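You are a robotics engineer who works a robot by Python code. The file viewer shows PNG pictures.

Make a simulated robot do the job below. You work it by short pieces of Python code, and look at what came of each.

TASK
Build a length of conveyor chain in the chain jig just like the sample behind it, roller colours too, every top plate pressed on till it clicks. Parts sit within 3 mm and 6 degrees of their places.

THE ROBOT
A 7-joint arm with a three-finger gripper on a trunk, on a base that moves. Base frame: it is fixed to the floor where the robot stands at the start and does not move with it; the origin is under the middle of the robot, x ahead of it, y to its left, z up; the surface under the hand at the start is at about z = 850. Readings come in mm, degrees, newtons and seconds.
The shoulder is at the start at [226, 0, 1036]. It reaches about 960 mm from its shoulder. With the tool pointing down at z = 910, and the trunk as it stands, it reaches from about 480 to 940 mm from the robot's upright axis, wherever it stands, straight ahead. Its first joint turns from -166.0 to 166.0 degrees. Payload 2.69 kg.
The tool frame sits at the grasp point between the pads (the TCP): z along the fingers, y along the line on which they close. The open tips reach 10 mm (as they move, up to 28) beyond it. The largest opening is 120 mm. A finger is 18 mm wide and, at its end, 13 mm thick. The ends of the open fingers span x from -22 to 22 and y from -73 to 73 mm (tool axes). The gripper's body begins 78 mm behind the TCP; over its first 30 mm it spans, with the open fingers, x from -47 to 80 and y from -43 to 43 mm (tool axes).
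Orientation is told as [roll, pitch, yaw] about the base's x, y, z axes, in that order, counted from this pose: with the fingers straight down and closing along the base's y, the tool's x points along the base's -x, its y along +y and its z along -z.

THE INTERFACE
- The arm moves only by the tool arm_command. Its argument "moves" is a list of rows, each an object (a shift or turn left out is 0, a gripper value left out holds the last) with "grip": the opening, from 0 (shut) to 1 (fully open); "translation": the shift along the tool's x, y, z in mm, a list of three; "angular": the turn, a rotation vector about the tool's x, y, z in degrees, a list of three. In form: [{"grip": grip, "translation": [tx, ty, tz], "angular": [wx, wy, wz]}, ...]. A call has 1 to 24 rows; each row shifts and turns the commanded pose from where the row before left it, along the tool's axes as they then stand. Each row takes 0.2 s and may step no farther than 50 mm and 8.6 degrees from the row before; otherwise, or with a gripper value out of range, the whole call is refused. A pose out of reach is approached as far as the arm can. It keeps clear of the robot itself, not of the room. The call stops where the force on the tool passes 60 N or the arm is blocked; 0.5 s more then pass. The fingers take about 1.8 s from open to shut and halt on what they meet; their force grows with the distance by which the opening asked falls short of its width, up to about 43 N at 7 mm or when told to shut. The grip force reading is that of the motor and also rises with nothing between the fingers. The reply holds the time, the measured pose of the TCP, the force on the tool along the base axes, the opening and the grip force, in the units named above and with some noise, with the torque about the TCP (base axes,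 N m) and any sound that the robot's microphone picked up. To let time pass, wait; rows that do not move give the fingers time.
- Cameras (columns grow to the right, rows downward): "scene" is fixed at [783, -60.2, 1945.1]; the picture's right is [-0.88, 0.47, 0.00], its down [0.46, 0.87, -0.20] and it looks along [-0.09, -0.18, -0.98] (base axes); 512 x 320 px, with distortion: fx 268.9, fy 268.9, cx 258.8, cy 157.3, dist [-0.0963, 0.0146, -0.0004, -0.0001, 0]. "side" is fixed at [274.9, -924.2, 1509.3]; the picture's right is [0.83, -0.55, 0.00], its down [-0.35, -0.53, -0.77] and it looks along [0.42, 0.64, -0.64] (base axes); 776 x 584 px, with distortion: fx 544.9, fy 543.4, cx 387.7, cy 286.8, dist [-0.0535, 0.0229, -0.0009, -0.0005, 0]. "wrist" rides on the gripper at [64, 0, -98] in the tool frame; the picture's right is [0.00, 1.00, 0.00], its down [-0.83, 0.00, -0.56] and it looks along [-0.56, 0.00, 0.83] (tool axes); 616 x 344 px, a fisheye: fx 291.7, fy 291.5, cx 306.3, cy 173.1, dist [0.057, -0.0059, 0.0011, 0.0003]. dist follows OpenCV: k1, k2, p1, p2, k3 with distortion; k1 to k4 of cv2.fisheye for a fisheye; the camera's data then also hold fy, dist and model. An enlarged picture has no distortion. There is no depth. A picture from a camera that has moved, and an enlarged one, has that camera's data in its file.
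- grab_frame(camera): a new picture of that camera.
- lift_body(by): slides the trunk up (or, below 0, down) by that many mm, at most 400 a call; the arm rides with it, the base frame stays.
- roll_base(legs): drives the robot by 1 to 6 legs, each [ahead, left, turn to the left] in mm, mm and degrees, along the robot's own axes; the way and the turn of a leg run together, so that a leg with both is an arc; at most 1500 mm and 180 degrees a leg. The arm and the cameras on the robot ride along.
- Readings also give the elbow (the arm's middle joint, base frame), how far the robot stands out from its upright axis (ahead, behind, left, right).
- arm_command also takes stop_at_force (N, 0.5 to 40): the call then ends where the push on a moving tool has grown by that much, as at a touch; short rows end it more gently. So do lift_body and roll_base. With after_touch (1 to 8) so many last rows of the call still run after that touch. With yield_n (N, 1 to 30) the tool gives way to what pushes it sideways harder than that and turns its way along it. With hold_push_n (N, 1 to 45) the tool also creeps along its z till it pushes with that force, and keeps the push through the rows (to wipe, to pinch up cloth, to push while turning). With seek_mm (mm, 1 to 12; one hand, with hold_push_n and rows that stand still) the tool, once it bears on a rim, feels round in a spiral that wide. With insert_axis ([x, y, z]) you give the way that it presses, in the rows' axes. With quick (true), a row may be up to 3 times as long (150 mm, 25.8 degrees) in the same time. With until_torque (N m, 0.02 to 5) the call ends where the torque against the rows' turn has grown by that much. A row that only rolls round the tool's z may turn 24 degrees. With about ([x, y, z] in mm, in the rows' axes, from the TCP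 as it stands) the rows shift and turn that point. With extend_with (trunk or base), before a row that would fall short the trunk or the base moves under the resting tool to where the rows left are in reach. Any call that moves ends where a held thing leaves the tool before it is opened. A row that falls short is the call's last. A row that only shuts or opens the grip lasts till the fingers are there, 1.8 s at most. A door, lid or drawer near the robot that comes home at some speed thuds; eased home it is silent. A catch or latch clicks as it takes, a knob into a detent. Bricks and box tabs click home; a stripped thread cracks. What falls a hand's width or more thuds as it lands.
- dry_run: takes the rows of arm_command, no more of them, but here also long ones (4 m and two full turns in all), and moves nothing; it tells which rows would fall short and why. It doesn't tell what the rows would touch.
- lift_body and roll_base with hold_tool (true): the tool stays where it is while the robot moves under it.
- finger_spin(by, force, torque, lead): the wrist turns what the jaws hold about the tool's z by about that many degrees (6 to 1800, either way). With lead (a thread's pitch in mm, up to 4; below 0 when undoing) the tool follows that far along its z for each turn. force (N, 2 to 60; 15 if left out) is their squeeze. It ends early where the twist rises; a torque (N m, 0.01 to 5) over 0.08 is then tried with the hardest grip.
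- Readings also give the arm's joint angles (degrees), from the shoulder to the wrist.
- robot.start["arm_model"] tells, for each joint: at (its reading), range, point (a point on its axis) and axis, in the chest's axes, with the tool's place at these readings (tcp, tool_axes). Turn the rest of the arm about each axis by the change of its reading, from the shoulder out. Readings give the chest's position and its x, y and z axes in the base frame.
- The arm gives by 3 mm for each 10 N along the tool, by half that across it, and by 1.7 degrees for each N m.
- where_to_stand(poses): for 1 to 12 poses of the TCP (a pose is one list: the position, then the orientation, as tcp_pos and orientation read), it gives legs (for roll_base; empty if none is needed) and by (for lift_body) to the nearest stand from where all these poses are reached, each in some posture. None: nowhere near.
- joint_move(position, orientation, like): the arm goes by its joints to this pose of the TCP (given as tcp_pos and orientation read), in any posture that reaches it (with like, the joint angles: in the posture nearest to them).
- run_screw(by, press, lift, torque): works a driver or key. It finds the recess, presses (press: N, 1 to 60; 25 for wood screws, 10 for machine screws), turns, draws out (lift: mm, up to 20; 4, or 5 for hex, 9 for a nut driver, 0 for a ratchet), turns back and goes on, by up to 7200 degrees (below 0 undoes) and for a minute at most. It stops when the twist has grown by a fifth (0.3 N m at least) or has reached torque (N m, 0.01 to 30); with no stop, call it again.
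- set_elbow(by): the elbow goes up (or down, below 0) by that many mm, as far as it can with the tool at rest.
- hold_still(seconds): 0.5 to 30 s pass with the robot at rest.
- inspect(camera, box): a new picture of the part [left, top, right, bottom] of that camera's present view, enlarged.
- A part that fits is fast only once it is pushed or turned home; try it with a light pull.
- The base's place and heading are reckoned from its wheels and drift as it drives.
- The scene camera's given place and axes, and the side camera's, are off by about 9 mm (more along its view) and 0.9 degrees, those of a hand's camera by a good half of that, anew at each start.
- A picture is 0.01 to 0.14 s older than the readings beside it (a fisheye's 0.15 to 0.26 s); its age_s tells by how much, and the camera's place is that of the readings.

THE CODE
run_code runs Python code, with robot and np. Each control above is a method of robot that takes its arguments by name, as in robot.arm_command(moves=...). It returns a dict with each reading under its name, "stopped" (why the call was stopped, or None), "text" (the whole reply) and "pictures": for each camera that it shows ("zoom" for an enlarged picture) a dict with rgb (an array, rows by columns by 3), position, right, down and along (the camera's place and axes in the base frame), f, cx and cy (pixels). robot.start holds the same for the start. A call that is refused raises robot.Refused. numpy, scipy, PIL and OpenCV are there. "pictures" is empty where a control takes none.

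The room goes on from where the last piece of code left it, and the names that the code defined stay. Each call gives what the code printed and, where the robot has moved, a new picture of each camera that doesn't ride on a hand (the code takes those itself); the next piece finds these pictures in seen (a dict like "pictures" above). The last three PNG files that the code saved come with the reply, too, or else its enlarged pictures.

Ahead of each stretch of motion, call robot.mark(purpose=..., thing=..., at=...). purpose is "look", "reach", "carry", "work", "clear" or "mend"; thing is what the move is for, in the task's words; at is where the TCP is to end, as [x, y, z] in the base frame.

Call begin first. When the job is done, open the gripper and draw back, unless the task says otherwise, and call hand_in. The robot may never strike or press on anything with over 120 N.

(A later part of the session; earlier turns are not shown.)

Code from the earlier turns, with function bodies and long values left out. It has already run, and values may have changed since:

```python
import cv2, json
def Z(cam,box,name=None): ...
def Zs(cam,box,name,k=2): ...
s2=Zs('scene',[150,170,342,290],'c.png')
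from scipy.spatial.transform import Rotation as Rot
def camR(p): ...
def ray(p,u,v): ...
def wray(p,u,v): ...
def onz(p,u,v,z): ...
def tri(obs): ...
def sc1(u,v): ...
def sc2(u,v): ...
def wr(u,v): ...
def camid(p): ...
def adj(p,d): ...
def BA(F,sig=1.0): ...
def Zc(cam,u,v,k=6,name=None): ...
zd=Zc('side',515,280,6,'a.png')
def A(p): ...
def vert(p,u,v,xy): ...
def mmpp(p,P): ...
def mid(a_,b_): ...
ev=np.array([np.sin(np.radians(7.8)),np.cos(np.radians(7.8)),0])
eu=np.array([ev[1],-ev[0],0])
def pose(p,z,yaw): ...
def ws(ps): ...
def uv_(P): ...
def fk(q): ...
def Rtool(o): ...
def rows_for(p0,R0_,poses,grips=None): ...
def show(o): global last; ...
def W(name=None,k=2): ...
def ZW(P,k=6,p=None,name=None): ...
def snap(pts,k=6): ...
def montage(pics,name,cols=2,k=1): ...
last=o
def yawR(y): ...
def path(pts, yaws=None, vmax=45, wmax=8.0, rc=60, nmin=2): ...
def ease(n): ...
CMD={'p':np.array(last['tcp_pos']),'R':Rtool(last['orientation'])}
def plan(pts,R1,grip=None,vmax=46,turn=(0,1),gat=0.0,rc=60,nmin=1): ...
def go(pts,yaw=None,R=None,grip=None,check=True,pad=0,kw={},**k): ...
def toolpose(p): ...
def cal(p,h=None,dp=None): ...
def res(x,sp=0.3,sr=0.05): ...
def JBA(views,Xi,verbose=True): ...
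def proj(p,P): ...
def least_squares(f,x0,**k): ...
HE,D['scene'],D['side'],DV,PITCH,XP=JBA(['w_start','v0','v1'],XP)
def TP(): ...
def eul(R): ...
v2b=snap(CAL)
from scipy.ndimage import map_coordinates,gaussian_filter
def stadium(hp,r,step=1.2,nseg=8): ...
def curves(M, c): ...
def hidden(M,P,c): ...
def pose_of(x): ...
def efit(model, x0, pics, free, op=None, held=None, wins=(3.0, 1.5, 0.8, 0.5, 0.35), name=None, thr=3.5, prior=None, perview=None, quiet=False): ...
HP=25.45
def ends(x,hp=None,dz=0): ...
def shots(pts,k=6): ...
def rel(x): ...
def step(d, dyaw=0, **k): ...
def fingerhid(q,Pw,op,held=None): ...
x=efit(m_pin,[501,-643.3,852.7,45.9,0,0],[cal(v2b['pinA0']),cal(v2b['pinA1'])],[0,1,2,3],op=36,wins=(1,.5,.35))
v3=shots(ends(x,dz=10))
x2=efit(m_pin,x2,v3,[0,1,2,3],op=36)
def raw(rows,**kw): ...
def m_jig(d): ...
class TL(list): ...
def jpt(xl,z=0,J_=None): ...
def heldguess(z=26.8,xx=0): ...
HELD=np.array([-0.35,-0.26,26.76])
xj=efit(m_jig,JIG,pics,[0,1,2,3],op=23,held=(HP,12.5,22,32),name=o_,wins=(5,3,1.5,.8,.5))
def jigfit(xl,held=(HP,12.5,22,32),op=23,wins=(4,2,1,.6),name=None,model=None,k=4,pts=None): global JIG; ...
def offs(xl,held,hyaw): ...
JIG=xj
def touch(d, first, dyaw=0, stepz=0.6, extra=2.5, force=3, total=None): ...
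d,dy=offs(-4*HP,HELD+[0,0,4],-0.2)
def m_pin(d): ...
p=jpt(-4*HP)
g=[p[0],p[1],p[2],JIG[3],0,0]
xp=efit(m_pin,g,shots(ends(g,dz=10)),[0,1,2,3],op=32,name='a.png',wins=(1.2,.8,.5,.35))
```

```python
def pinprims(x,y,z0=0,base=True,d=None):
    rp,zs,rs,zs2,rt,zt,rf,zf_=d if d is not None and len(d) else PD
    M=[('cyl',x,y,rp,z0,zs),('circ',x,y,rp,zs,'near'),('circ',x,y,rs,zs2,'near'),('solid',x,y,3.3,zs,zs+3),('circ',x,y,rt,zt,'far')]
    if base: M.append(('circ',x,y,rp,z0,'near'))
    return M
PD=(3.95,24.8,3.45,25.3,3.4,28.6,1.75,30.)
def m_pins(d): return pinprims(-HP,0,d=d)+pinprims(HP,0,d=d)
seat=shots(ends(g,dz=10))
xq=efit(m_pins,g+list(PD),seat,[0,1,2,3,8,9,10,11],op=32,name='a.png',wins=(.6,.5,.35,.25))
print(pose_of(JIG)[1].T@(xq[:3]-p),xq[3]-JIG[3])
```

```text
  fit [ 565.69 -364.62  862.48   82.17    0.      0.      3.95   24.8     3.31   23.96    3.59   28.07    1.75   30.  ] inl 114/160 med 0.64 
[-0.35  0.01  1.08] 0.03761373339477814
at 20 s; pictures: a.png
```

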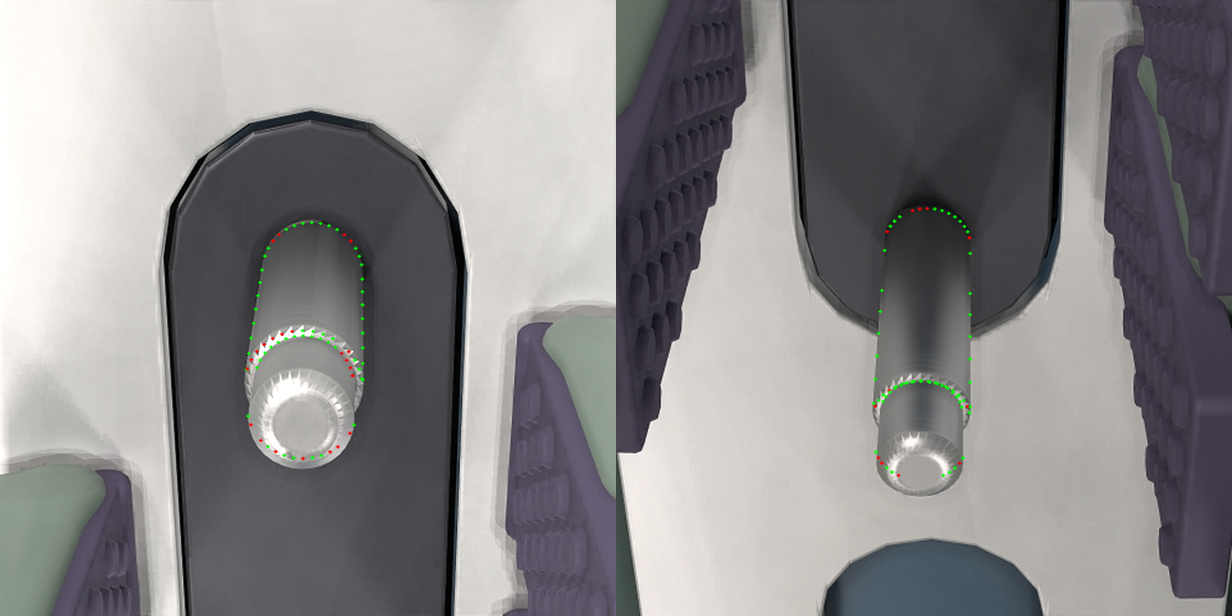

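```python
_curves=curves
def curves(M,c):
    P,T,K=_curves([m for m in M if m[0]!='dome'],c);P=[P];T=[T];K=[K]
    for m in M:
        if m[0]=='dome':
            _,x,y,rc,zc,rho=m;a_=np.arange(36)*np.pi/18;n=np.c_[np.cos(a_),np.sin(a_),np.zeros(36)];v=c-[x,y,zc];v/=np.linalg.norm(v)
            nv=n@v;mm=n*v[2]-nv[:,None]*np.array([0,0,1.]);mm/=np.linalg.norm(mm,axis=1)[:,None]
            P.append([x,y,zc]+rc*n+rho*mm);T.append(np.c_[-n[:,1],n[:,0],np.zeros(36)]);K.append(nv<0.02)
    return np.concatenate(P),np.concatenate(T),np.concatenate(K)
def pinprims(x,y,z0=0,base=True,d=None):
    rp,zs,rc,zc,rho=d if d is not None and len(d) else PD
    M=[('cyl',x,y,rp,z0,zs),('circ',x,y,rp,zs,'near'),('solid',x,y,3.2,zs,zs+3),('dome',x,y,rc,zc,rho)]
    if base: M.append(('circ',x,y,rp,z0,'near'))
    return M
PD=(3.95,24.8,1.9,28.4,1.5)
def m_pinfull(d): return [('pocket',0,HP,11.2,-4,0)]+m_pins(d)
xa=efit(m_pinfull,list(x2)+list(PD),v3,[0,1,2,3,6,7,8,9],op=36,wins=(.5,.35,.25,.2))
xb=efit(m_pinfull,list(x)+list(PD),[cal(v2b['pinA0']),cal(v2b['pinA1'])],[0,1,2,3,6,7,8,9],op=36,wins=(.5,.35,.25,.2))
def twopt(o1,o2,L):
    def f(z): return np.linalg.norm(onz(*o1,z)-onz(*o2,z))-L
    from scipy.optimize import brentq
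    z=brentq(f,800,o1[0]['position'][2]-30);return onz(*o1,z),onz(*o2,z)
print('bench',twopt((v3[0],294,432),(v3[1],294,482),2*HP),x2[2])
print('bench',twopt((cal(v2b['pinA0']),290,324),(cal(v2b['pinA1']),290,311),2*HP),x[2])
print('jig',twopt((seat[0],302,425),(seat[1],305,471),2*HP),JIG[2],ends(g))
```

```text
fit [ 501.98 -643.71  851.75   45.86    0.      0.      3.99   24.79    1.81   28.72    1.5 ] inl 213/242 med 0.32 
  fit [ 501.02 -643.35  852.81   45.89    0.      0.      3.98   24.69    1.95   28.79    1.5 ] inl 216/244 med 0.35 
bench (array([ 484.13, -661.9 ,  884.3 ]), array([ 519.71, -625.5 ,  884.3 ])) 851.8519121498755
bench (array([ 483.12, -661.61,  885.17]), array([ 518.64, -625.15,  885.17])) 852.7432835401831
jig (array([ 562.14, -389.69,  893.35]), array([ 569.03, -339.26,  893.35])) 861.4049543551903 [array([ 562.27, -389.48,  861.4 ]), array([ 569.23, -339.06,  861.4 ])]
at 20 s; pictures: none, as the robot has not moved
```

```python
PD=(3.98,24.75,1.9,30.7,1.5)
o_=TL()
xa=efit(m_pinfull,list(x2)+list(PD),v3,[8,9],op=36,wins=(.4,.3,.25,.2),thr=2,name=o_)
xq=efit(m_pins,[565.6,-364.5,860.9,82.15,0,0]+list(PD),seat,[0,1,2,3,8,9],op=32,name=o_,wins=(.4,.3,.25,.2),thr=2)
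montage([i[150:560,100:500] for i in o_],'a.png',cols=4)
pC=(XP['pinC0']+XP['pinC1'])/2;dd_=XP['pinC0']-XP['pinC1'];yC=np.degrees(np.arctan2(dd_[1],dd_[0]));print(pC,yC)
p0=CMD['p']
for zc_ in(975,):
    poses,rows=plan([[p0[0],p0[1],zc_+15],[pC[0],pC[1],zc_+15],[pC[0],pC[1],878]],yawR(yC),turn=(0.1,0.8))
    print(len(rows),robot.dry_run(moves=rows)['text'])
print(np.array(last['chest position'])+[100,0,0],np.linalg.norm(pC[:2]-(np.array(last['chest position'])[:2]+[100,0])))
```

```text
fit [ 501.93 -643.76  851.85   45.86    0.      0.      3.98   24.75    2.06   30.4     1.5 ] inl 218/242 med 0.42 
  fit [ 565.71 -364.54  861.37   82.16    0.      0.      3.98   24.75    1.96   30.62    1.5 ] inl 114/132 med 0.32 
[1059.26 -122.64  881.94] 103.25038525996995
18 every row is in reach
[ 386.3 -156.3 1037.3] 673.7999108562054
at 20 s; pictures: scene, side, a.png
```

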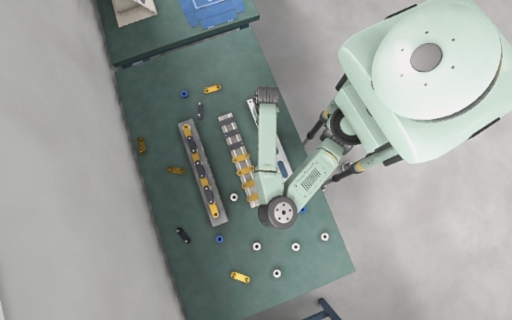

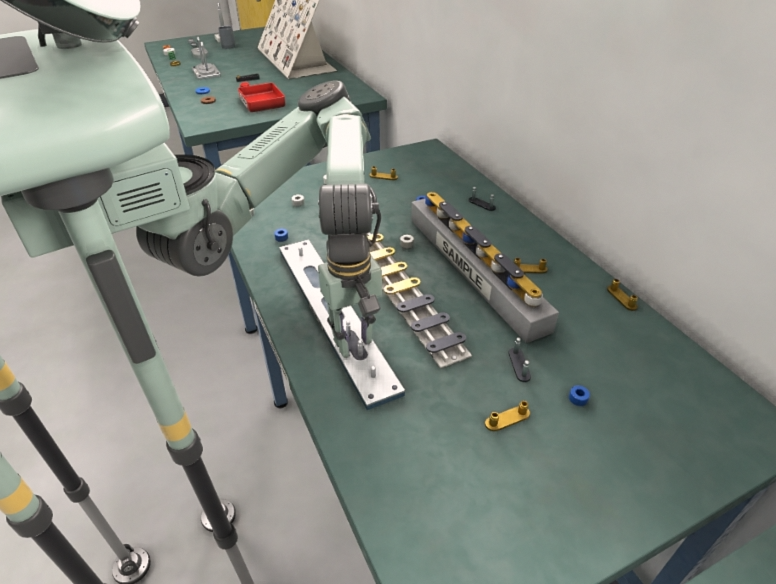

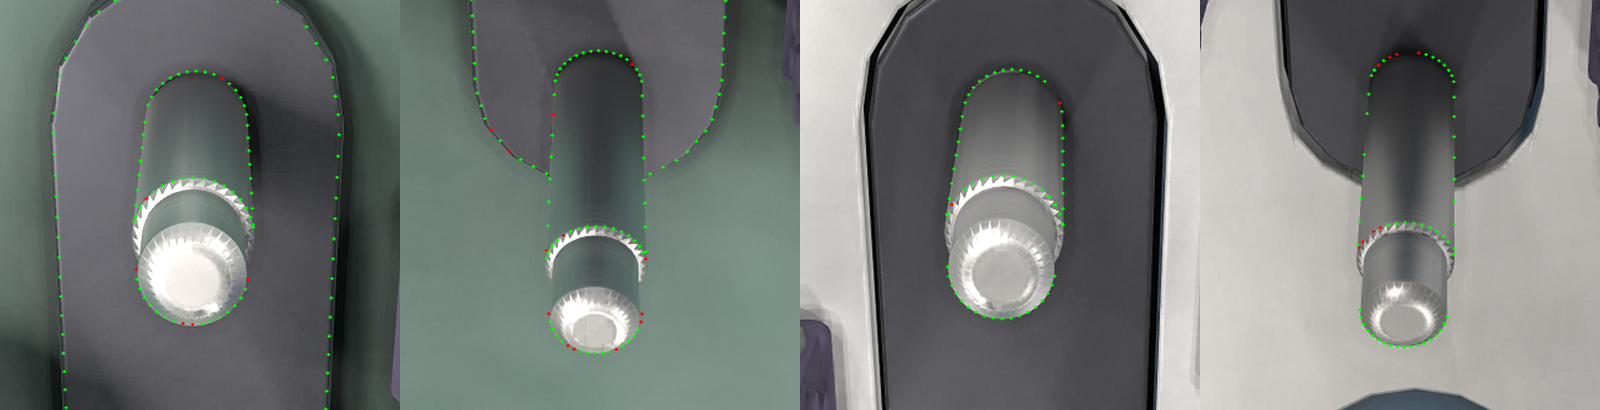

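```python
PD=(3.98,24.75,2.0,30.5,1.5)
def sync():
    pass
robot.mark(purpose='reach',thing='far pin plate',at=[1059.,-122.6,878.])
p0=CMD['p']
go([[p0[0],p0[1],992],[pC[0],pC[1],992],[pC[0],pC[1],922]],yaw=yC,turn=(0.12,0.8),grip=38,pad=2,rc=70)
def partfit(model,g,op,k=4,wins=(6,4,2,1,.5,.35),free=(0,1,3),dz=10,fin=(0,1,2,3),name='a.png',held=None,hp=None):
    pics=shots(ends(g,hp=hp,dz=dz),k=k)
    x=efit(model,g,pics,free,op=op,wins=wins,held=held,quiet=True)
    pics=shots(ends(x,hp=hp,dz=dz),k=6);o_=TL()
    x=efit(model,x,pics,fin,op=op,wins=(.6,.4,.3),name=o_,held=held,thr=2.5)
    if name: montage(o_,name,k=0.7)
    print('   rel',rel(x));return x
xc=partfit(m_pinfull,[pC[0],pC[1],852.3,yC,0,0],38)
W('b.png')
```

```text
t 24.0 tcp [1058.3, -124.5, 920.3] ori [0.0, -0.1, 103.2] F [-0.9, 0.0, 0.2] T [-0.03, 0.03, -0.02] open 37.5 gf 0.1 stop None
    mean force: [0.0, -0.32, -0.43] | joint angles: [-28.5, 100.3, 88.2, 50.2, 83.3, 98.0, 54.1] | joints allow a turn about the tool's z of: [110.0, -230.0]
    rows 19 meas-cmd [-0.96 -1.86 -1.7 ] cam in tool [ 65.03   1.84 -97.21]
  fit [1056.29 -123.7   851.03  103.14    0.      0.  ] inl 211/254 med 0.46 
   rel (array([-1.97, -0.38, 68.55]), np.float64(-0.3502682768327361))
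at 24 s; pictures: scene, side, a.png, b.png
```

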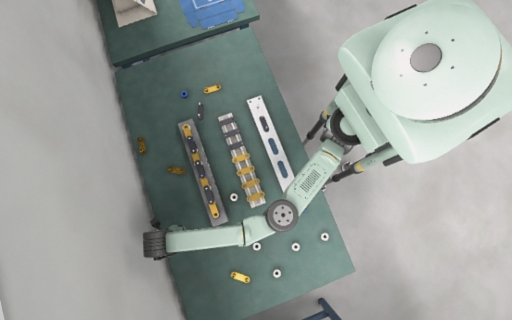

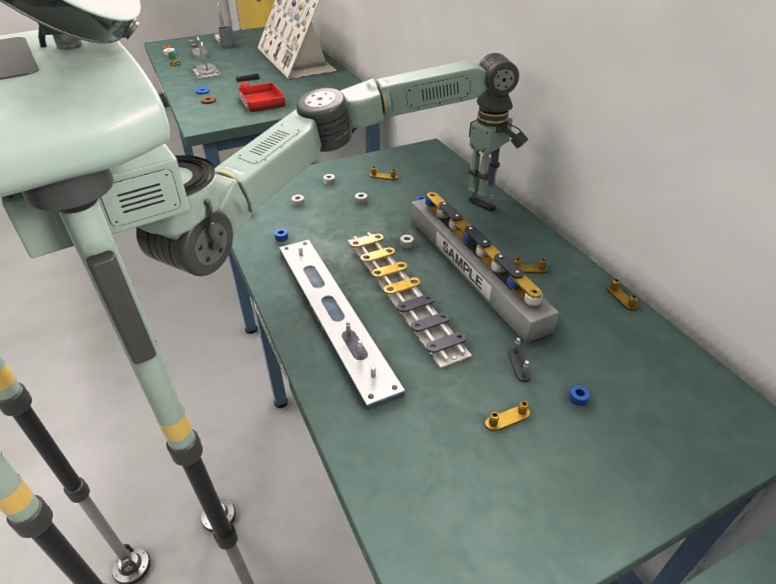

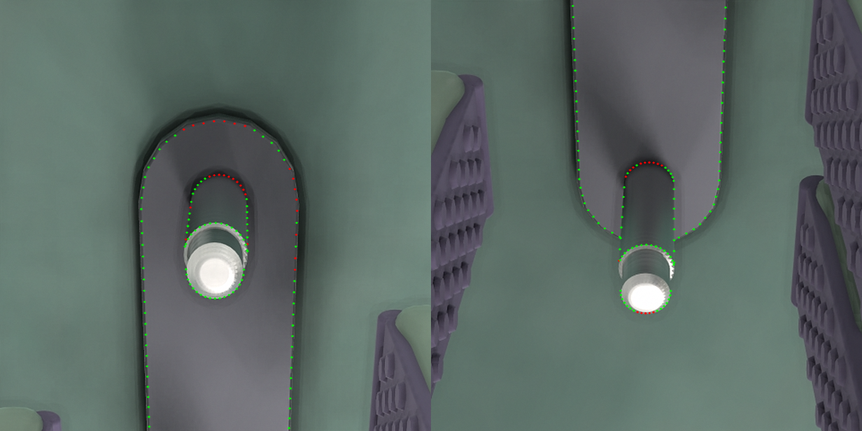

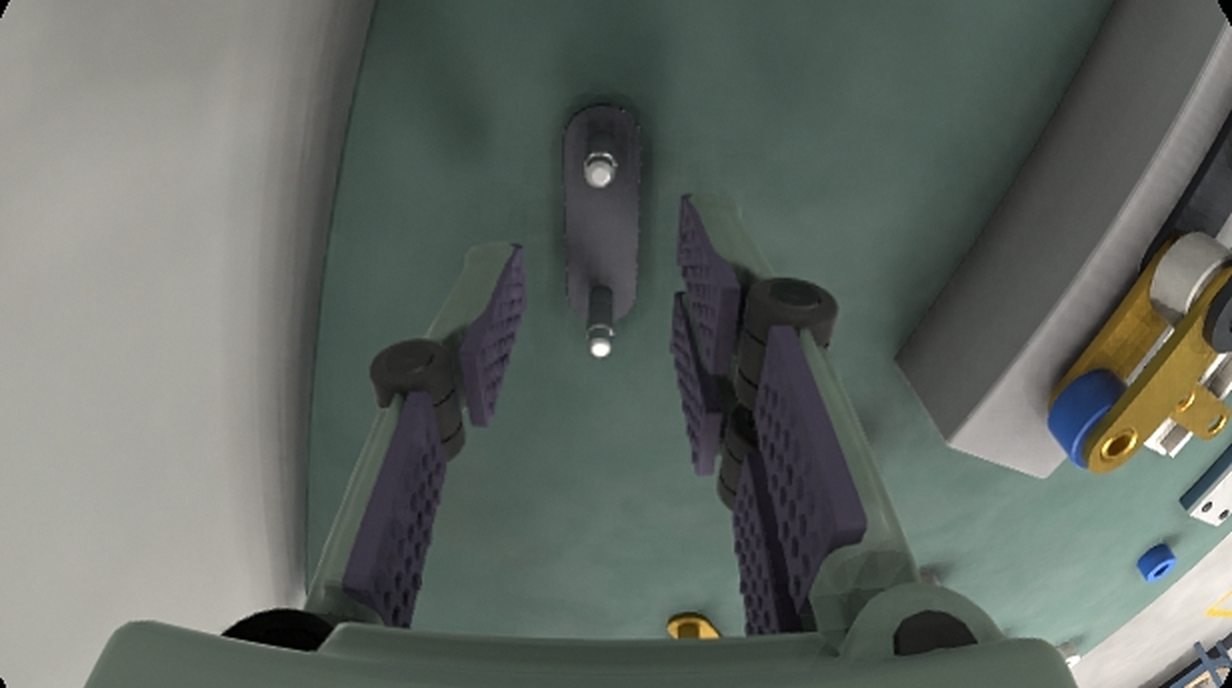

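```python
wallA=[cal(Zc('wrist',u,v,3)) for u,v in[(90,80),(70,200)]];wallA0=cal(W())
for u,v in[(375/2,10/2),(335/2,200/2),(308/2,450/2)]: print(uv_(onz(wallA0,u,v,848)))
ZT=26.8  # plate top below the TCP, in my camera frame, when the fingertips touch what it lies on
def descend(x,zrel,xoff=0.,vmax=20):
    t,R=TP();d=np.array(x[:3])-(t+R@[xoff,0,zrel]);return step(d,rel(x)[1],vmax=vmax,pad=2)
descend(xc,ZT,xoff=-1)
wallB=[cal(Zc('wrist',u,v,3)) for u,v in[(90,80),(70,200)]];wallB0=cal(W())
xc=partfit(m_pinfull,xc,38,wins=(2,1,.5))
def enh(p):
    g=cv2.cvtColor(p['rgb'],cv2.COLOR_RGB2GRAY).astype(float);h=gaussian_filter(g,3)-gaussian_filter(g,25);return np.repeat(np.clip(128+h*40,0,255).astype(np.uint8)[...,None],3,2)
montage([enh(p) for p in wallA+wallB],'b.png',cols=4,k=0.6)
```

```text
[1148.3   -18.73  848.  ]
[1148.43   43.78  848.  ]
[1149.14  166.66  848.  ]
t 25.3 tcp [1058.2, -122.5, 879.4] ori [0.0, 0.0, 103.3] F [1.1, 0.2, 0.8] T [-0.05, 0.02, -0.01] open 37.5 gf 0.1 stop None
    mean force: [0.27, 0.14, 0.37] | joint angles: [-29.7, 97.1, 89.6, 52.3, 84.6, 94.7, 53.5] | joints allow a turn about the tool's z of: [110.0, -230.0]
    rows 6 meas-cmd [-1.18 -1.01 -0.85] cam in tool [ 61.85  -0.38 -96.8 ]
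  fit [1055.96 -122.31  851.29  103.17    0.      0.  ] inl 178/242 med 0.90 
   rel (array([ 1.36,  2.13, 26.87]), np.float64(-0.44779808759386697))
at 25 s; pictures: scene, side, a.png, b.png
```

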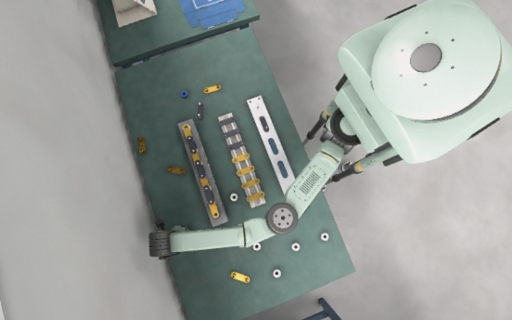

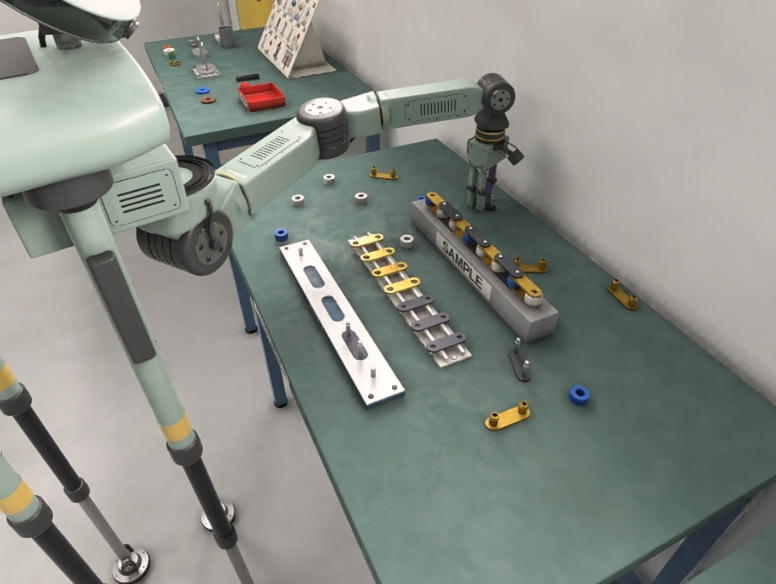

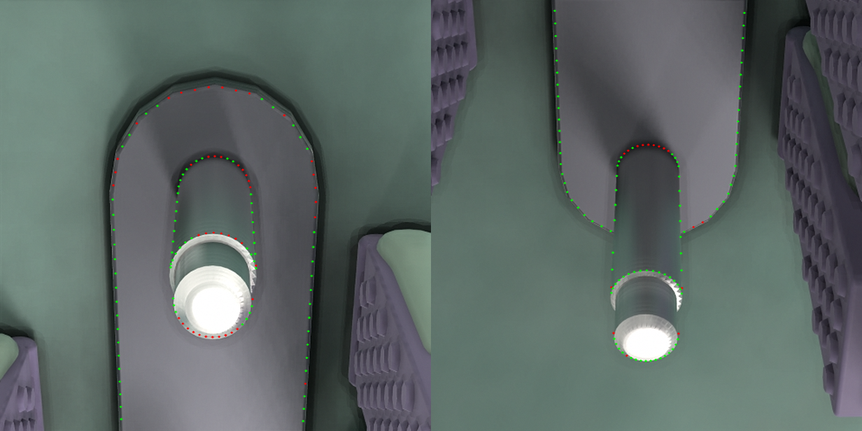

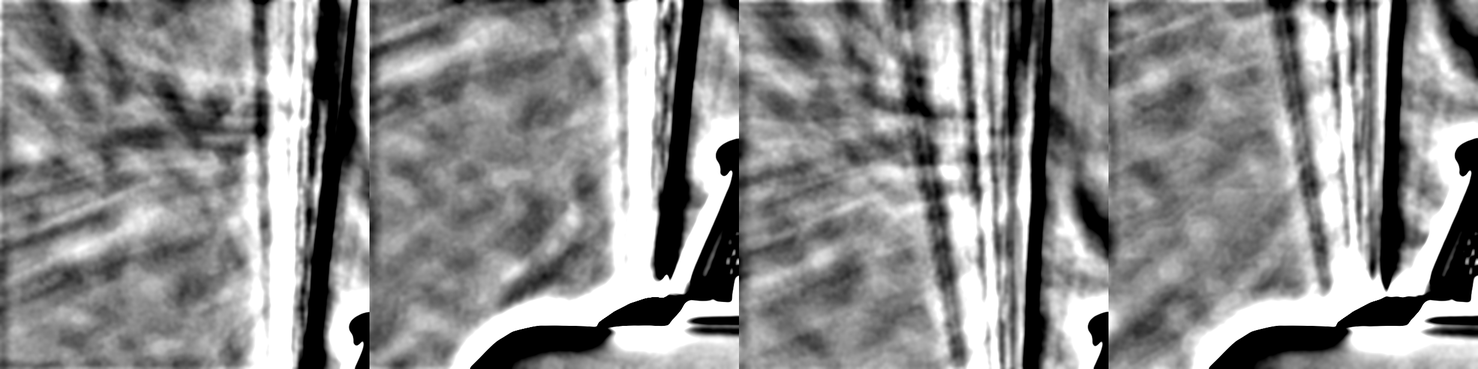

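```python
def grip(mm,pad=1,dz=0.):
    return raw([{'grip':mm/120,'translation':[0,0,dz]}]+[{'translation':[0,0,0]}]*pad)
grip(19,pad=2)
g=heldguess(xx=1.3)
xh=partfit(m_pinfull,g,23,wins=(1,.6,.4),k=6)
HELD,HY=rel(xh)
def hp_(p):
    g=cv2.cvtColor(p['rgb'],cv2.COLOR_RGB2GRAY).astype(float);return gaussian_filter(g,3)-gaussian_filter(g,20)
for pa_,pb_ in zip(wallA,wallB):
    ha,hb=hp_(pa_),hp_(pb_);uu,vv=np.meshgrid(np.arange(40,300,4.),np.arange(40,460,4.));dr=np.stack([(uu.ravel()-pb_['cx'])/pb_['f'],(vv.ravel()-pb_['cy'])/pb_['f'],np.ones(uu.size)],1)@camR(pb_).T
    out=[]
    for uw in range(1150,1420,10):
        P=pb_['position']+dr*((uw-pb_['position']@eu)/(dr@eu))[:,None];q=proj(pa_,P);ok=(q[:,0]>30)&(q[:,0]<390)&(q[:,1]>30)&(q[:,1]<480)
        if ok.sum()>300: out.append((uw,round(float(np.corrcoef(map_coordinates(ha,[q[ok,1],q[ok,0]],order=1),map_coordinates(hb,[vv.ravel()[ok],uu.ravel()[ok]],order=1))[0,1]),2)))
    print(out)
```

```text
t 26.7 tcp [1058.2, -122.5, 879.4] ori [0.0, 0.0, 103.3] F [0.8, -0.3, -1.3] T [0.03, 0.0, 0.01] open 23.1 gf 20.9 stop None
    mean force: [-0.17, -0.14, 0.15] | joint angles: [-29.7, 97.1, 89.6, 52.3, 84.6, 94.7, 53.5] | joints allow a turn about the tool's z of: [110.0, -230.0]
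  fit [1058.14 -121.6   851.1   103.45    0.      0.  ] inl 156/192 med 0.70 
   rel (array([ 1.24, -0.2 , 27.03]), np.float64(-0.17640718031134384))
[(1150, 0.05), (1160, 0.09), (1170, 0.07), (1180, 0.04), (1190, 0.02), (1200, 0.09), (1210, 0.13), (1220, 0.11), (1230, 0.08), (1240, 0.05), (1250, 0.03), (1260, 0.03), (1270, 0.04), (1280, 0.04), (1290, 0.04), (1300, 0.05), (1310, 0.05), (1320, 0.05), (1330, 0.05), (1340, 0.05), (1350, 0.05), (1360, 0.05), (1370, 0.05), (1380, 0.05), (1390, 0.05), (1400, 0.04), (1410, 0.03)]
[(1150, 0.18), (1160, 0.28), (1170, 0.16), (1180, 0.17), (1190, 0.19), (1200, 0.17), (1210, 0.12), (1220, 0.12), (1230, 0.11), (1240, 0.09), (1250, 0.08), (1260, 0.07), (1270, 0.08), (1280, 0.09), (1290, 0.1), (1300, 0.11), (1310, 0.12), (1320, 0.12), (1330, 0.11), (1340, 0.11), (1350, 0.1), (1360, 0.09), (1370, 0.08), (1380, 0.07), (1390, 0.07), (1400, 0.06), (1410, 0.06)]
at 27 s; pictures: scene, side, a.png
```

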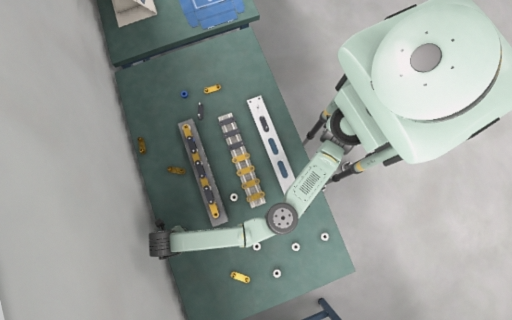

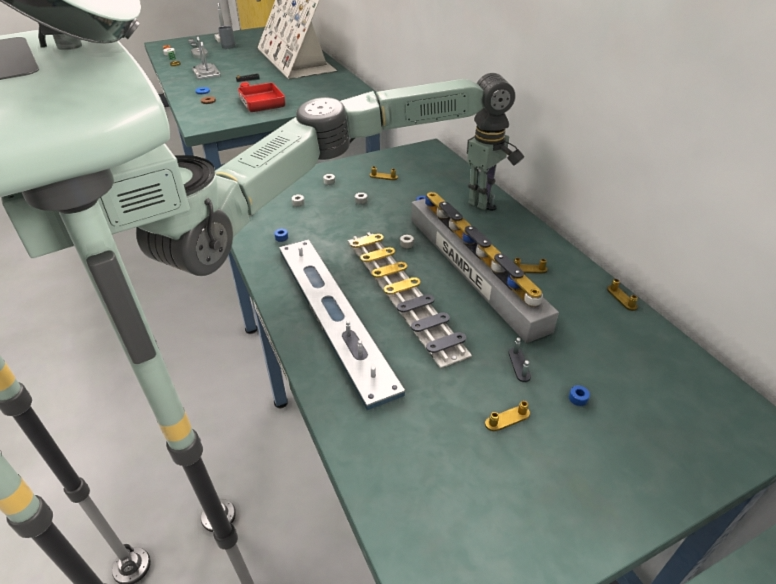

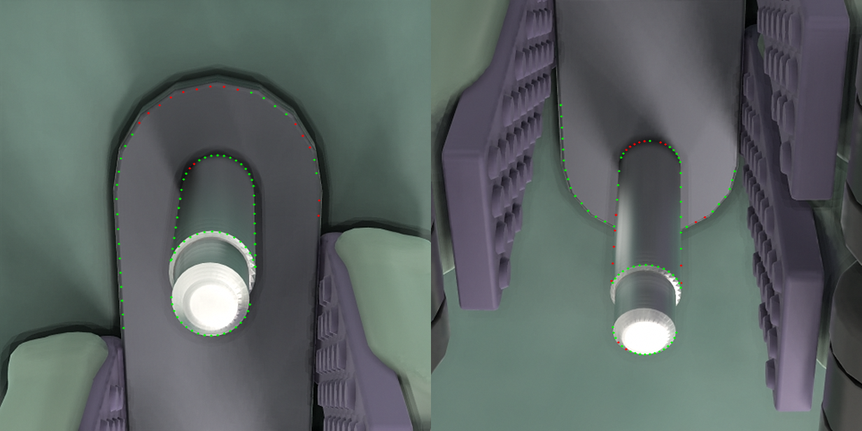

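```python
def ortho(p,uw,vs,zs):
    VV,ZZ=np.meshgrid(vs,zs);P=uw*eu+VV.ravel()[:,None]*ev+ZZ.ravel()[:,None]*np.array([0,0,1.]);q=proj(p,P)
    g=p['g'];ok=(q[:,0]>2)&(q[:,0]<g.shape[1]-3)&(q[:,1]>2)&(q[:,1]<g.shape[0]-3)
    return map_coordinates(g,[q[:,1],q[:,0]],order=1,mode='nearest').reshape(VV.shape),ok.reshape(VV.shape)
def avg(cam,box,n=3):
    ps=[Z(cam,box) for i in range(n)];q=A(ps[0]);q['g']=gaussian_filter(np.mean([p['rgb'].astype(float).mean(2) for p in ps],0),1.0);return q
ws_=avg('scene',[0,0,200,320]);wd_=avg('side',[450,0,776,330])
vs=np.arange(-600,300,3.);zs=np.arange(1250,880,-3.)
out=[]
for uw in range(1140,1330,8):
    a1,k1=ortho(ws_,uw,vs,zs);a2,k2=ortho(wd_,uw,vs,zs);m=k1&k2&(a1>110)&(a2>110)
    m=cv2.erode(m.astype(np.uint8),np.ones((15,15)))>0
    h1=gaussian_filter(a1,1.5)-gaussian_filter(a1,7);h2=gaussian_filter(a2,1.5)-gaussian_filter(a2,7)
    out.append((uw,round(float(np.corrcoef(np.clip(h1[m],-1.5,1.5),np.clip(h2[m],-1.5,1.5))[0,1]),2),int(m.sum())))
print(out)
ub=max(out,key=lambda z:z[1])[0];ims=[]
for p in(ws_,wd_):
    a1,k1=ortho(p,ub,vs,zs);h=gaussian_filter(a1,1.2)-gaussian_filter(a1,12);ims.append(np.repeat(np.clip(128+h*35,0,255).astype(np.uint8)[...,None],3,2))
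montage(ims,'a.png',cols=1,k=3)
```

```text
[(1140, 0.08, 20046), (1148, 0.03, 21311), (1156, 0.12, 22642), (1164, 0.34, 24511), (1172, 0.56, 25072), (1180, 0.56, 25514), (1188, 0.33, 25783), (1196, 0.14, 26059), (1204, 0.04, 26327), (1212, 0.03, 26513), (1220, 0.08, 26575), (1228, 0.14, 26671), (1236, 0.17, 26728), (1244, 0.14, 26761), (1252, 0.09, 26807), (1260, 0.07, 26784), (1268, 0.06, 26765), (1276, 0.06, 26801), (1284, 0.07, 26800), (1292, 0.06, 26634), (1300, 0.05, 26461), (1308, 0.03, 26179), (1316, 0.02, 25871), (1324, 0.04, 25532)]
at 27 s; pictures: a.png
```

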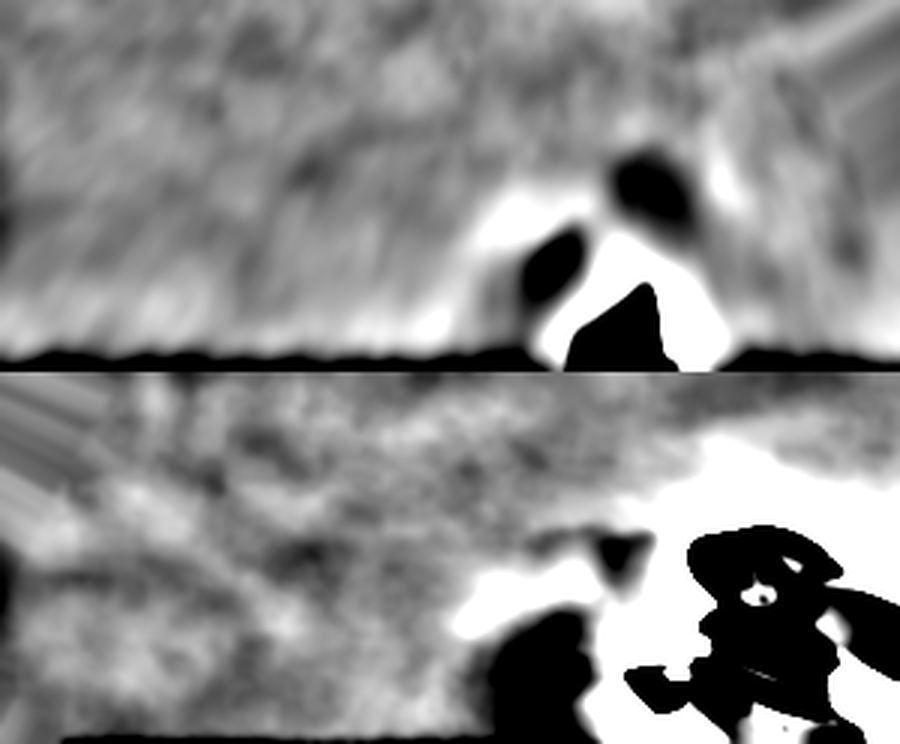

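```python
vs=np.arange(-520,-130,2.);zs=np.arange(1220,940,-2.);out=[]
for uw in range(1152,1210,4):
    a1,k1=ortho(ws_,uw,vs,zs);a2,k2=ortho(wd_,uw,vs,zs);m=cv2.erode((k1&k2).astype(np.uint8),np.ones((15,15)))>0
    h1=gaussian_filter(a1,2.5)-gaussian_filter(a1,9);h2=gaussian_filter(a2,2.5)-gaussian_filter(a2,9)
    out.append((uw,round(float(np.corrcoef(h1[m],h2[m])[0,1]),2)))
print(out)
t,R=TP();wc=t-R[:,2]*235.4;print(uv_(wc),last['elbow'],last['stands out'],last['robot x, y, heading'])
za_=Z('side',[430,40,570,215]);zb_=Z('scene',[130,210,215,275])
for q in(A(za_),A(zb_)):
    u,v=proj(q,wc)[0];print(u,v,mmpp(za_ if q['position'][2]<1600 else zb_,wc))
im=za_['rgb'].copy();im2=zb_['rgb'].copy()
for I,q in((im,A(za_)),(im2,A(zb_))):
    for P in(wc,t): cv2.drawMarker(I,tuple(int(v) for v in proj(q,P)[0]),(255,0,0),0,10)
montage([im,im2],'a.png')
```

```text
[(1152, 0.4), (1156, 0.43), (1160, 0.45), (1164, 0.52), (1168, 0.64), (1172, 0.73), (1176, 0.7), (1180, 0.56), (1184, 0.39), (1188, 0.23), (1192, 0.12), (1196, 0.05), (1200, 0.03), (1204, 0.05), (1208, 0.09)]
[1064.32   24.53 1113.54] [716.0, -10.3, 1082.4] [945.0, 306.0, 306.0, 306.0] [160.5, -156.7, -0.3]
365.54373817336466 181.46883731841706 0.6280471802183719
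208.87365885960497 156.4591686348371 0.6258810655532179
at 27 s; pictures: a.png
```

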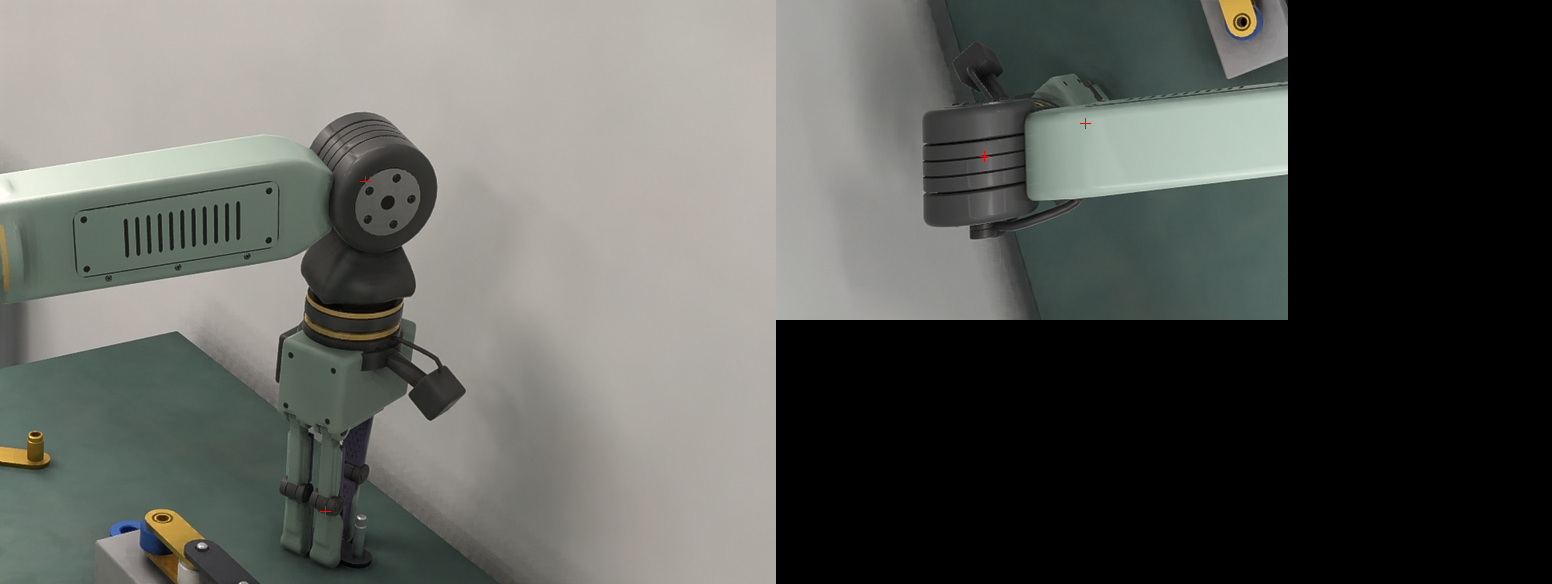

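```python
sd=A(robot.start['pictures']['side']);sc=A(robot.start['pictures']['scene'])
XP['bushB0']=onz(A(zd),401,169,871.7);XP['bushB1']=onz(A(zd),554,175,871.7);XP['blueC']=onz(A(s2),378.5/2,355.5/2,862.7)
def mid(n):
    m=(XP[n+'0']+XP[n+'1'])/2;d=XP[n+'1']-XP[n+'0'];return m,np.degrees(np.arctan2(d[1],d[0]))
print(mid('bushB'),XP['blueC'])
def Jp(i): return jpt((2*i-7)*HP)
TG={n:(mid(n)[0],mid(n)[1]) for n in['pinB','bushA','bushB','bushC','bushD']}
for n in['blueA','blueB','blueC','w1','w2','w3','w4','w5']: TG[n]=(XP[n],40)
for i in range(8): TG['J%d'%i]=(Jp(i),82.1)
for i in range(7): TG['L%d'%i]=(Jp(i+.5),82.1)
TG['rackD']=((XP['d0a']+XP['d0b'])/2,-7.9);TG['rackY']=((XP['y3a']+XP['y3b'])/2,-7.9)
def emu(sh,hd,names,zhi=990):
    # dry run of a tour as if the shoulder stood at sh with heading hd
    s0=np.array(last['chest position'])+np.array(last['chest axes'])[0]*100;h0=last['robot x, y, heading'][2]
    Rz=Rot.from_euler('z',h0-hd,degrees=True).as_matrix();tf=lambda p,z:np.r_[(s0+Rz@(np.r_[p[:2],0]-np.r_[sh,0]))[:2],z]
    res=[]
    for n in names:
        p,y=TG[n];poses=[(CMD['p']*[1,1,0]+[0,0,zhi],CMD['R']),(tf(p,zhi),yawR(y+h0-hd)),(tf(p,880),yawR(y+h0-hd))]
        t=robot.dry_run(moves=rows_for(CMD['p'],CMD['R'],poses))['text']
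        res.append((n,int(np.linalg.norm(p[:2]-sh)),'ok' if 'every row' in t else t.replace('\n',' ')[:230]))
    for r_ in res: print('  ',r_)
print('S2');emu(np.array([385,-490]),0,['L3','L5','L6','L4','pinB','bushA','bushB','bushC','blueA'])
print('M');emu(np.array([305,-190]),0,['J0','L3','L5','J7','bushB','bushD','w1','blueB','w2','blueA'])
```

```text
(array([ 972.86, -364.87,  871.7 ]), np.float64(-37.377951464927754)) [941.66 -43.84 862.7 ]
S2
   ('L3', 298, 'ok')
   ('L5', 388, 'ok')
   ('L6', 435, 'ok')
   ('L4', 342, 'ok')
   ('pinB', 394, 'ok')
   ('bushA', 323, 'ok')
   ('bushB', 601, 'would fall short: row 2, 3 (row 2: joint 6, 7 at its end (1 is at the shoulder); short by 16.0 mm and 20.0 degrees; another posture of the arm reaches the last pose; with extend_with the robot looks for a place from which the rows')
   ('bushC', 672, 'ok')
   ('blueA', 445, 'ok')
M
   ('J0', 353, 'ok')
   ('L3', 284, 'ok')
   ('L5', 289, 'ok')
   ('J7', 316, 'ok')
   ('bushB', 690, 'would fall short: row 2, 3 (row 2: joint 7 at its end (1 is at the shoulder); short by 22.0 mm and 14.0 degrees; another posture of the arm reaches the last pose; with extend_with the robot looks for a place from which the rows ar')
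   ('bushD', 705, 'would fall short: row 2, 3 (row 2: joint 7 at its end (1 is at the shoulder); short by 98.0 mm and 54.0 degrees; another posture of the arm reaches the last pose; with extend_with the robot looks for a place from which the rows ar')
   ('w1', 435, 'ok')
   ('blueB', 363, 'ok')
   ('w2', 504, 'ok')
   ('blueA', 674, 'ok')
at 27 s; pictures: scene, side
```

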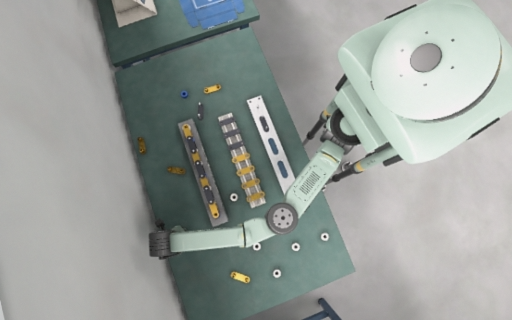

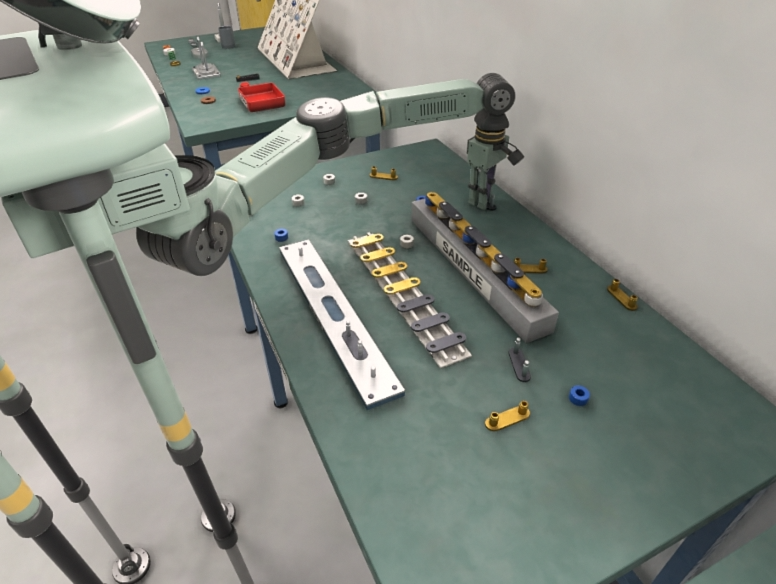

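```python
TG['bushB']=(TG['bushB'][0],142.6);TG['bushD']=(TG['bushD'][0],132)
SH2=np.array([370,-520.]);emu(SH2,20,['L2','L3','L5','L6','L4','pinB','bushA','bushB','bushC','blueA'])
def basepose(): return np.array(last['robot x, y, heading'])
def leg_to(sh,hd):
    b=basepose();c=sh-226*np.array([np.cos(np.radians(hd)),np.sin(np.radians(hd))]);h=np.radians(b[2]);d=np.array([[np.cos(h),np.sin(h)],[-np.sin(h),np.cos(h)]])@(c-b[:2])
    th=np.radians(hd-b[2]);Vm=np.array([[np.sin(th),-(1-np.cos(th))],[1-np.cos(th),np.sin(th)]])/th if abs(th)>1e-4 else np.eye(2)
    v=np.linalg.solve(Vm,d);return [float(v[0]),float(v[1]),float(hd-b[2])],c
def prepose(P,yaw,sh,hd):
    leg,c=leg_to(sh,hd);b=basepose();Rz=Rot.from_euler('z',-leg[2],degrees=True).as_matrix()[:2,:2]
    return b[:2]+Rz@(np.array(P[:2])-c),yaw-leg[2]
leg,c_=leg_to(SH2,20);pp,yy=prepose(Jp(5.5),82.1,SH2,20);print(leg,c_,pp,yy)
robot.mark(purpose='carry',thing='far pin plate',at=[float(Jp(5.5)[0]),float(Jp(5.5)[1]),892.])
p0=CMD['p']
go([[p0[0],p0[1],992],[pp[0],pp[1],992]],yaw=yy,turn=(0.25,1),rc=60)
print(last['elbow'])
def roll(leg,**k):
    o=show(robot.roll_base(legs=[leg],**k));CMD['p']=np.array(o['tcp_pos']);CMD['R']=yawR(o['orientation'][2]);print(o['robot x, y, heading'],o['elbow']);return o
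roll(leg)
W('a.png')
```

```text
('L2', 289, 'ok')
   ('L3', 331, 'ok')
   ('L5', 421, 'ok')
   ('L6', 468, 'ok')
   ('L4', 375, 'ok')
   ('pinB', 406, 'ok')
   ('bushA', 328, 'ok')
   ('bushB', 622, 'ok')
   ('bushC', 686, 'ok')
   ('blueA', 450, 'ok')
[-78.61131468057356, -435.886944813478, 20.3] [ 157.63 -597.3 ] [720.22  99.75] 61.8
t 29.8 tcp [718.9, 99.8, 993.8] ori [-0.1, 0.0, 62.2] F [0.8, -0.1, -0.7] T [-0.02, -0.01, -0.02] open 23.1 gf 21.1 stop None
    joint angles: [-97.7, 106.3, 71.1, 112.1, 67.5, 100.4, 98.3] | joints allow a turn about the tool's z of: [70.0, -40.0]
    rows 13 meas-cmd [-1.32  0.05  1.8 ] cam in tool [ 64.61   0.58 -97.1 ]
[377.1, 189.1, 1149.3]
t 33.5 tcp [595.2, -157.8, 992.8] ori [-0.1, -0.1, 82.1] F [-0.4, 0.4, -0.9] T [0.05, 0.0, -0.01] open 23.1 gf 21.3 stop None
    joint angles: [-97.7, 106.2, 71.1, 112.2, 67.5, 100.4, 98.2]
[154.9, -588.6, 19.4] [239.5, -192.0, 1148.0]
at 33 s; pictures: scene, side, a.png
```

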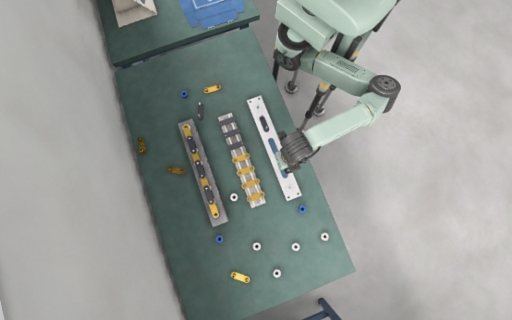

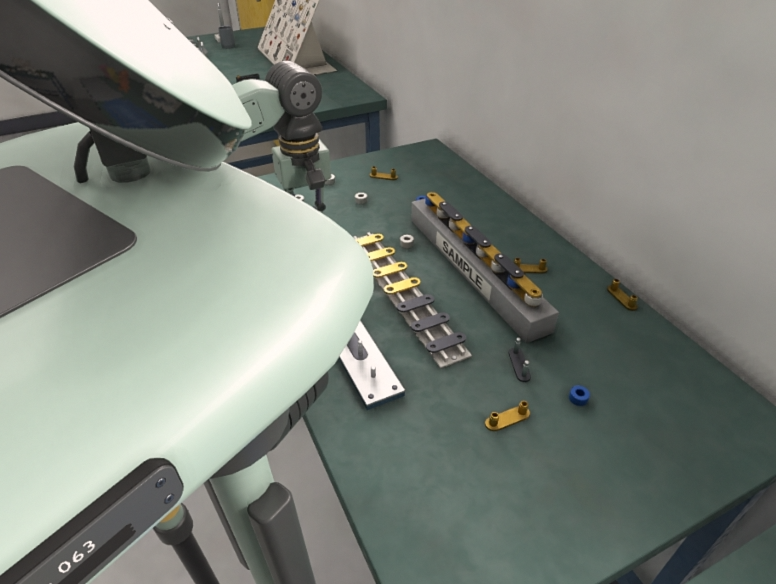

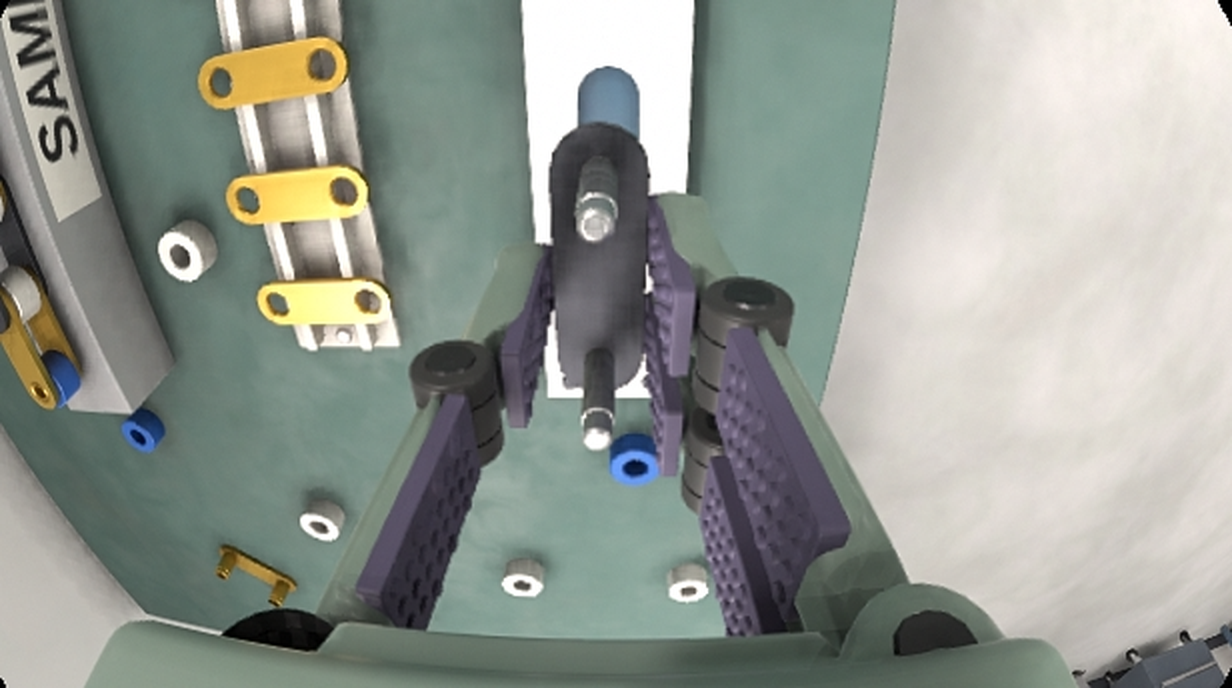

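```python
JIG0=np.array([581.72,-263.11,861.5,82.10,0,0])
def W_(P):
    # a place of the first survey, in the frame as the jig now reads
    t0,R0_=pose_of(JIG0);t,R=pose_of(JIG);q=t+R@(R0_.T@(np.array(P,float)-t0));return q
def Y_(y): return y+JIG[3]-JIG0[3]
pics=shots([jpt(4*HP-38),jpt(4*HP+110)],k=3)
JIG=efit(m_jig,JIG,pics,[0,1,3],op=23,held=(HP,12.5,22,32),wins=(12,8,4,2,1))
jigfit(4*HP,pts=[jpt(4*HP-38),jpt(4*HP+110)],wins=(2,1,.6))
d,dy=offs(4*HP,HELD+[0,0,4],HY)
step(d+[0,0,12],dy,vmax=35,pad=2)
jigfit(4*HP,pts=[jpt(4*HP-38),jpt(4*HP+45),jpt(4*HP+110)],name='b.png');d,dy=offs(4*HP,HELD+[0,0,4],HY)
```

```text
fit [ 578.33 -260.31  861.4    82.83    0.      0.  ] inl 182/182 med 0.13 
  fit [ 578.29 -260.28  861.27   82.83    0.      0.  ] inl 155/155 med 0.13 
   target - held [  -1.41    0.55 -101.31] in jig axes [   0.37    1.47 -101.31] dyaw 0.72
t 35.4 tcp [591.5, -158.5, 904.4] ori [0.0, 0.0, 82.5] F [-0.2, -0.1, -0.9] T [0.02, -0.02, -0.03] open 23.1 gf 20.5 stop None
    mean force: [-0.09, 0.11, -0.83] | joint angles: [-98.6, 100.0, 79.9, 118.4, 76.4, 94.0, 96.0] | joints allow a turn about the tool's z of: [70.0, -110.0]
    rows 7 meas-cmd [-2.29 -1.25  0.91] cam in tool [ 64.09  -1.18 -97.9 ]
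  fit [ 580.03 -257.98  861.28   82.78    0.      0.  ] inl 166/198 med 0.37 
   target - held [  0.24   2.75 -12.11] in jig axes [  2.75   0.11 -12.11] dyaw 0.20
at 35 s; pictures: scene, side, a.png, b.png
```

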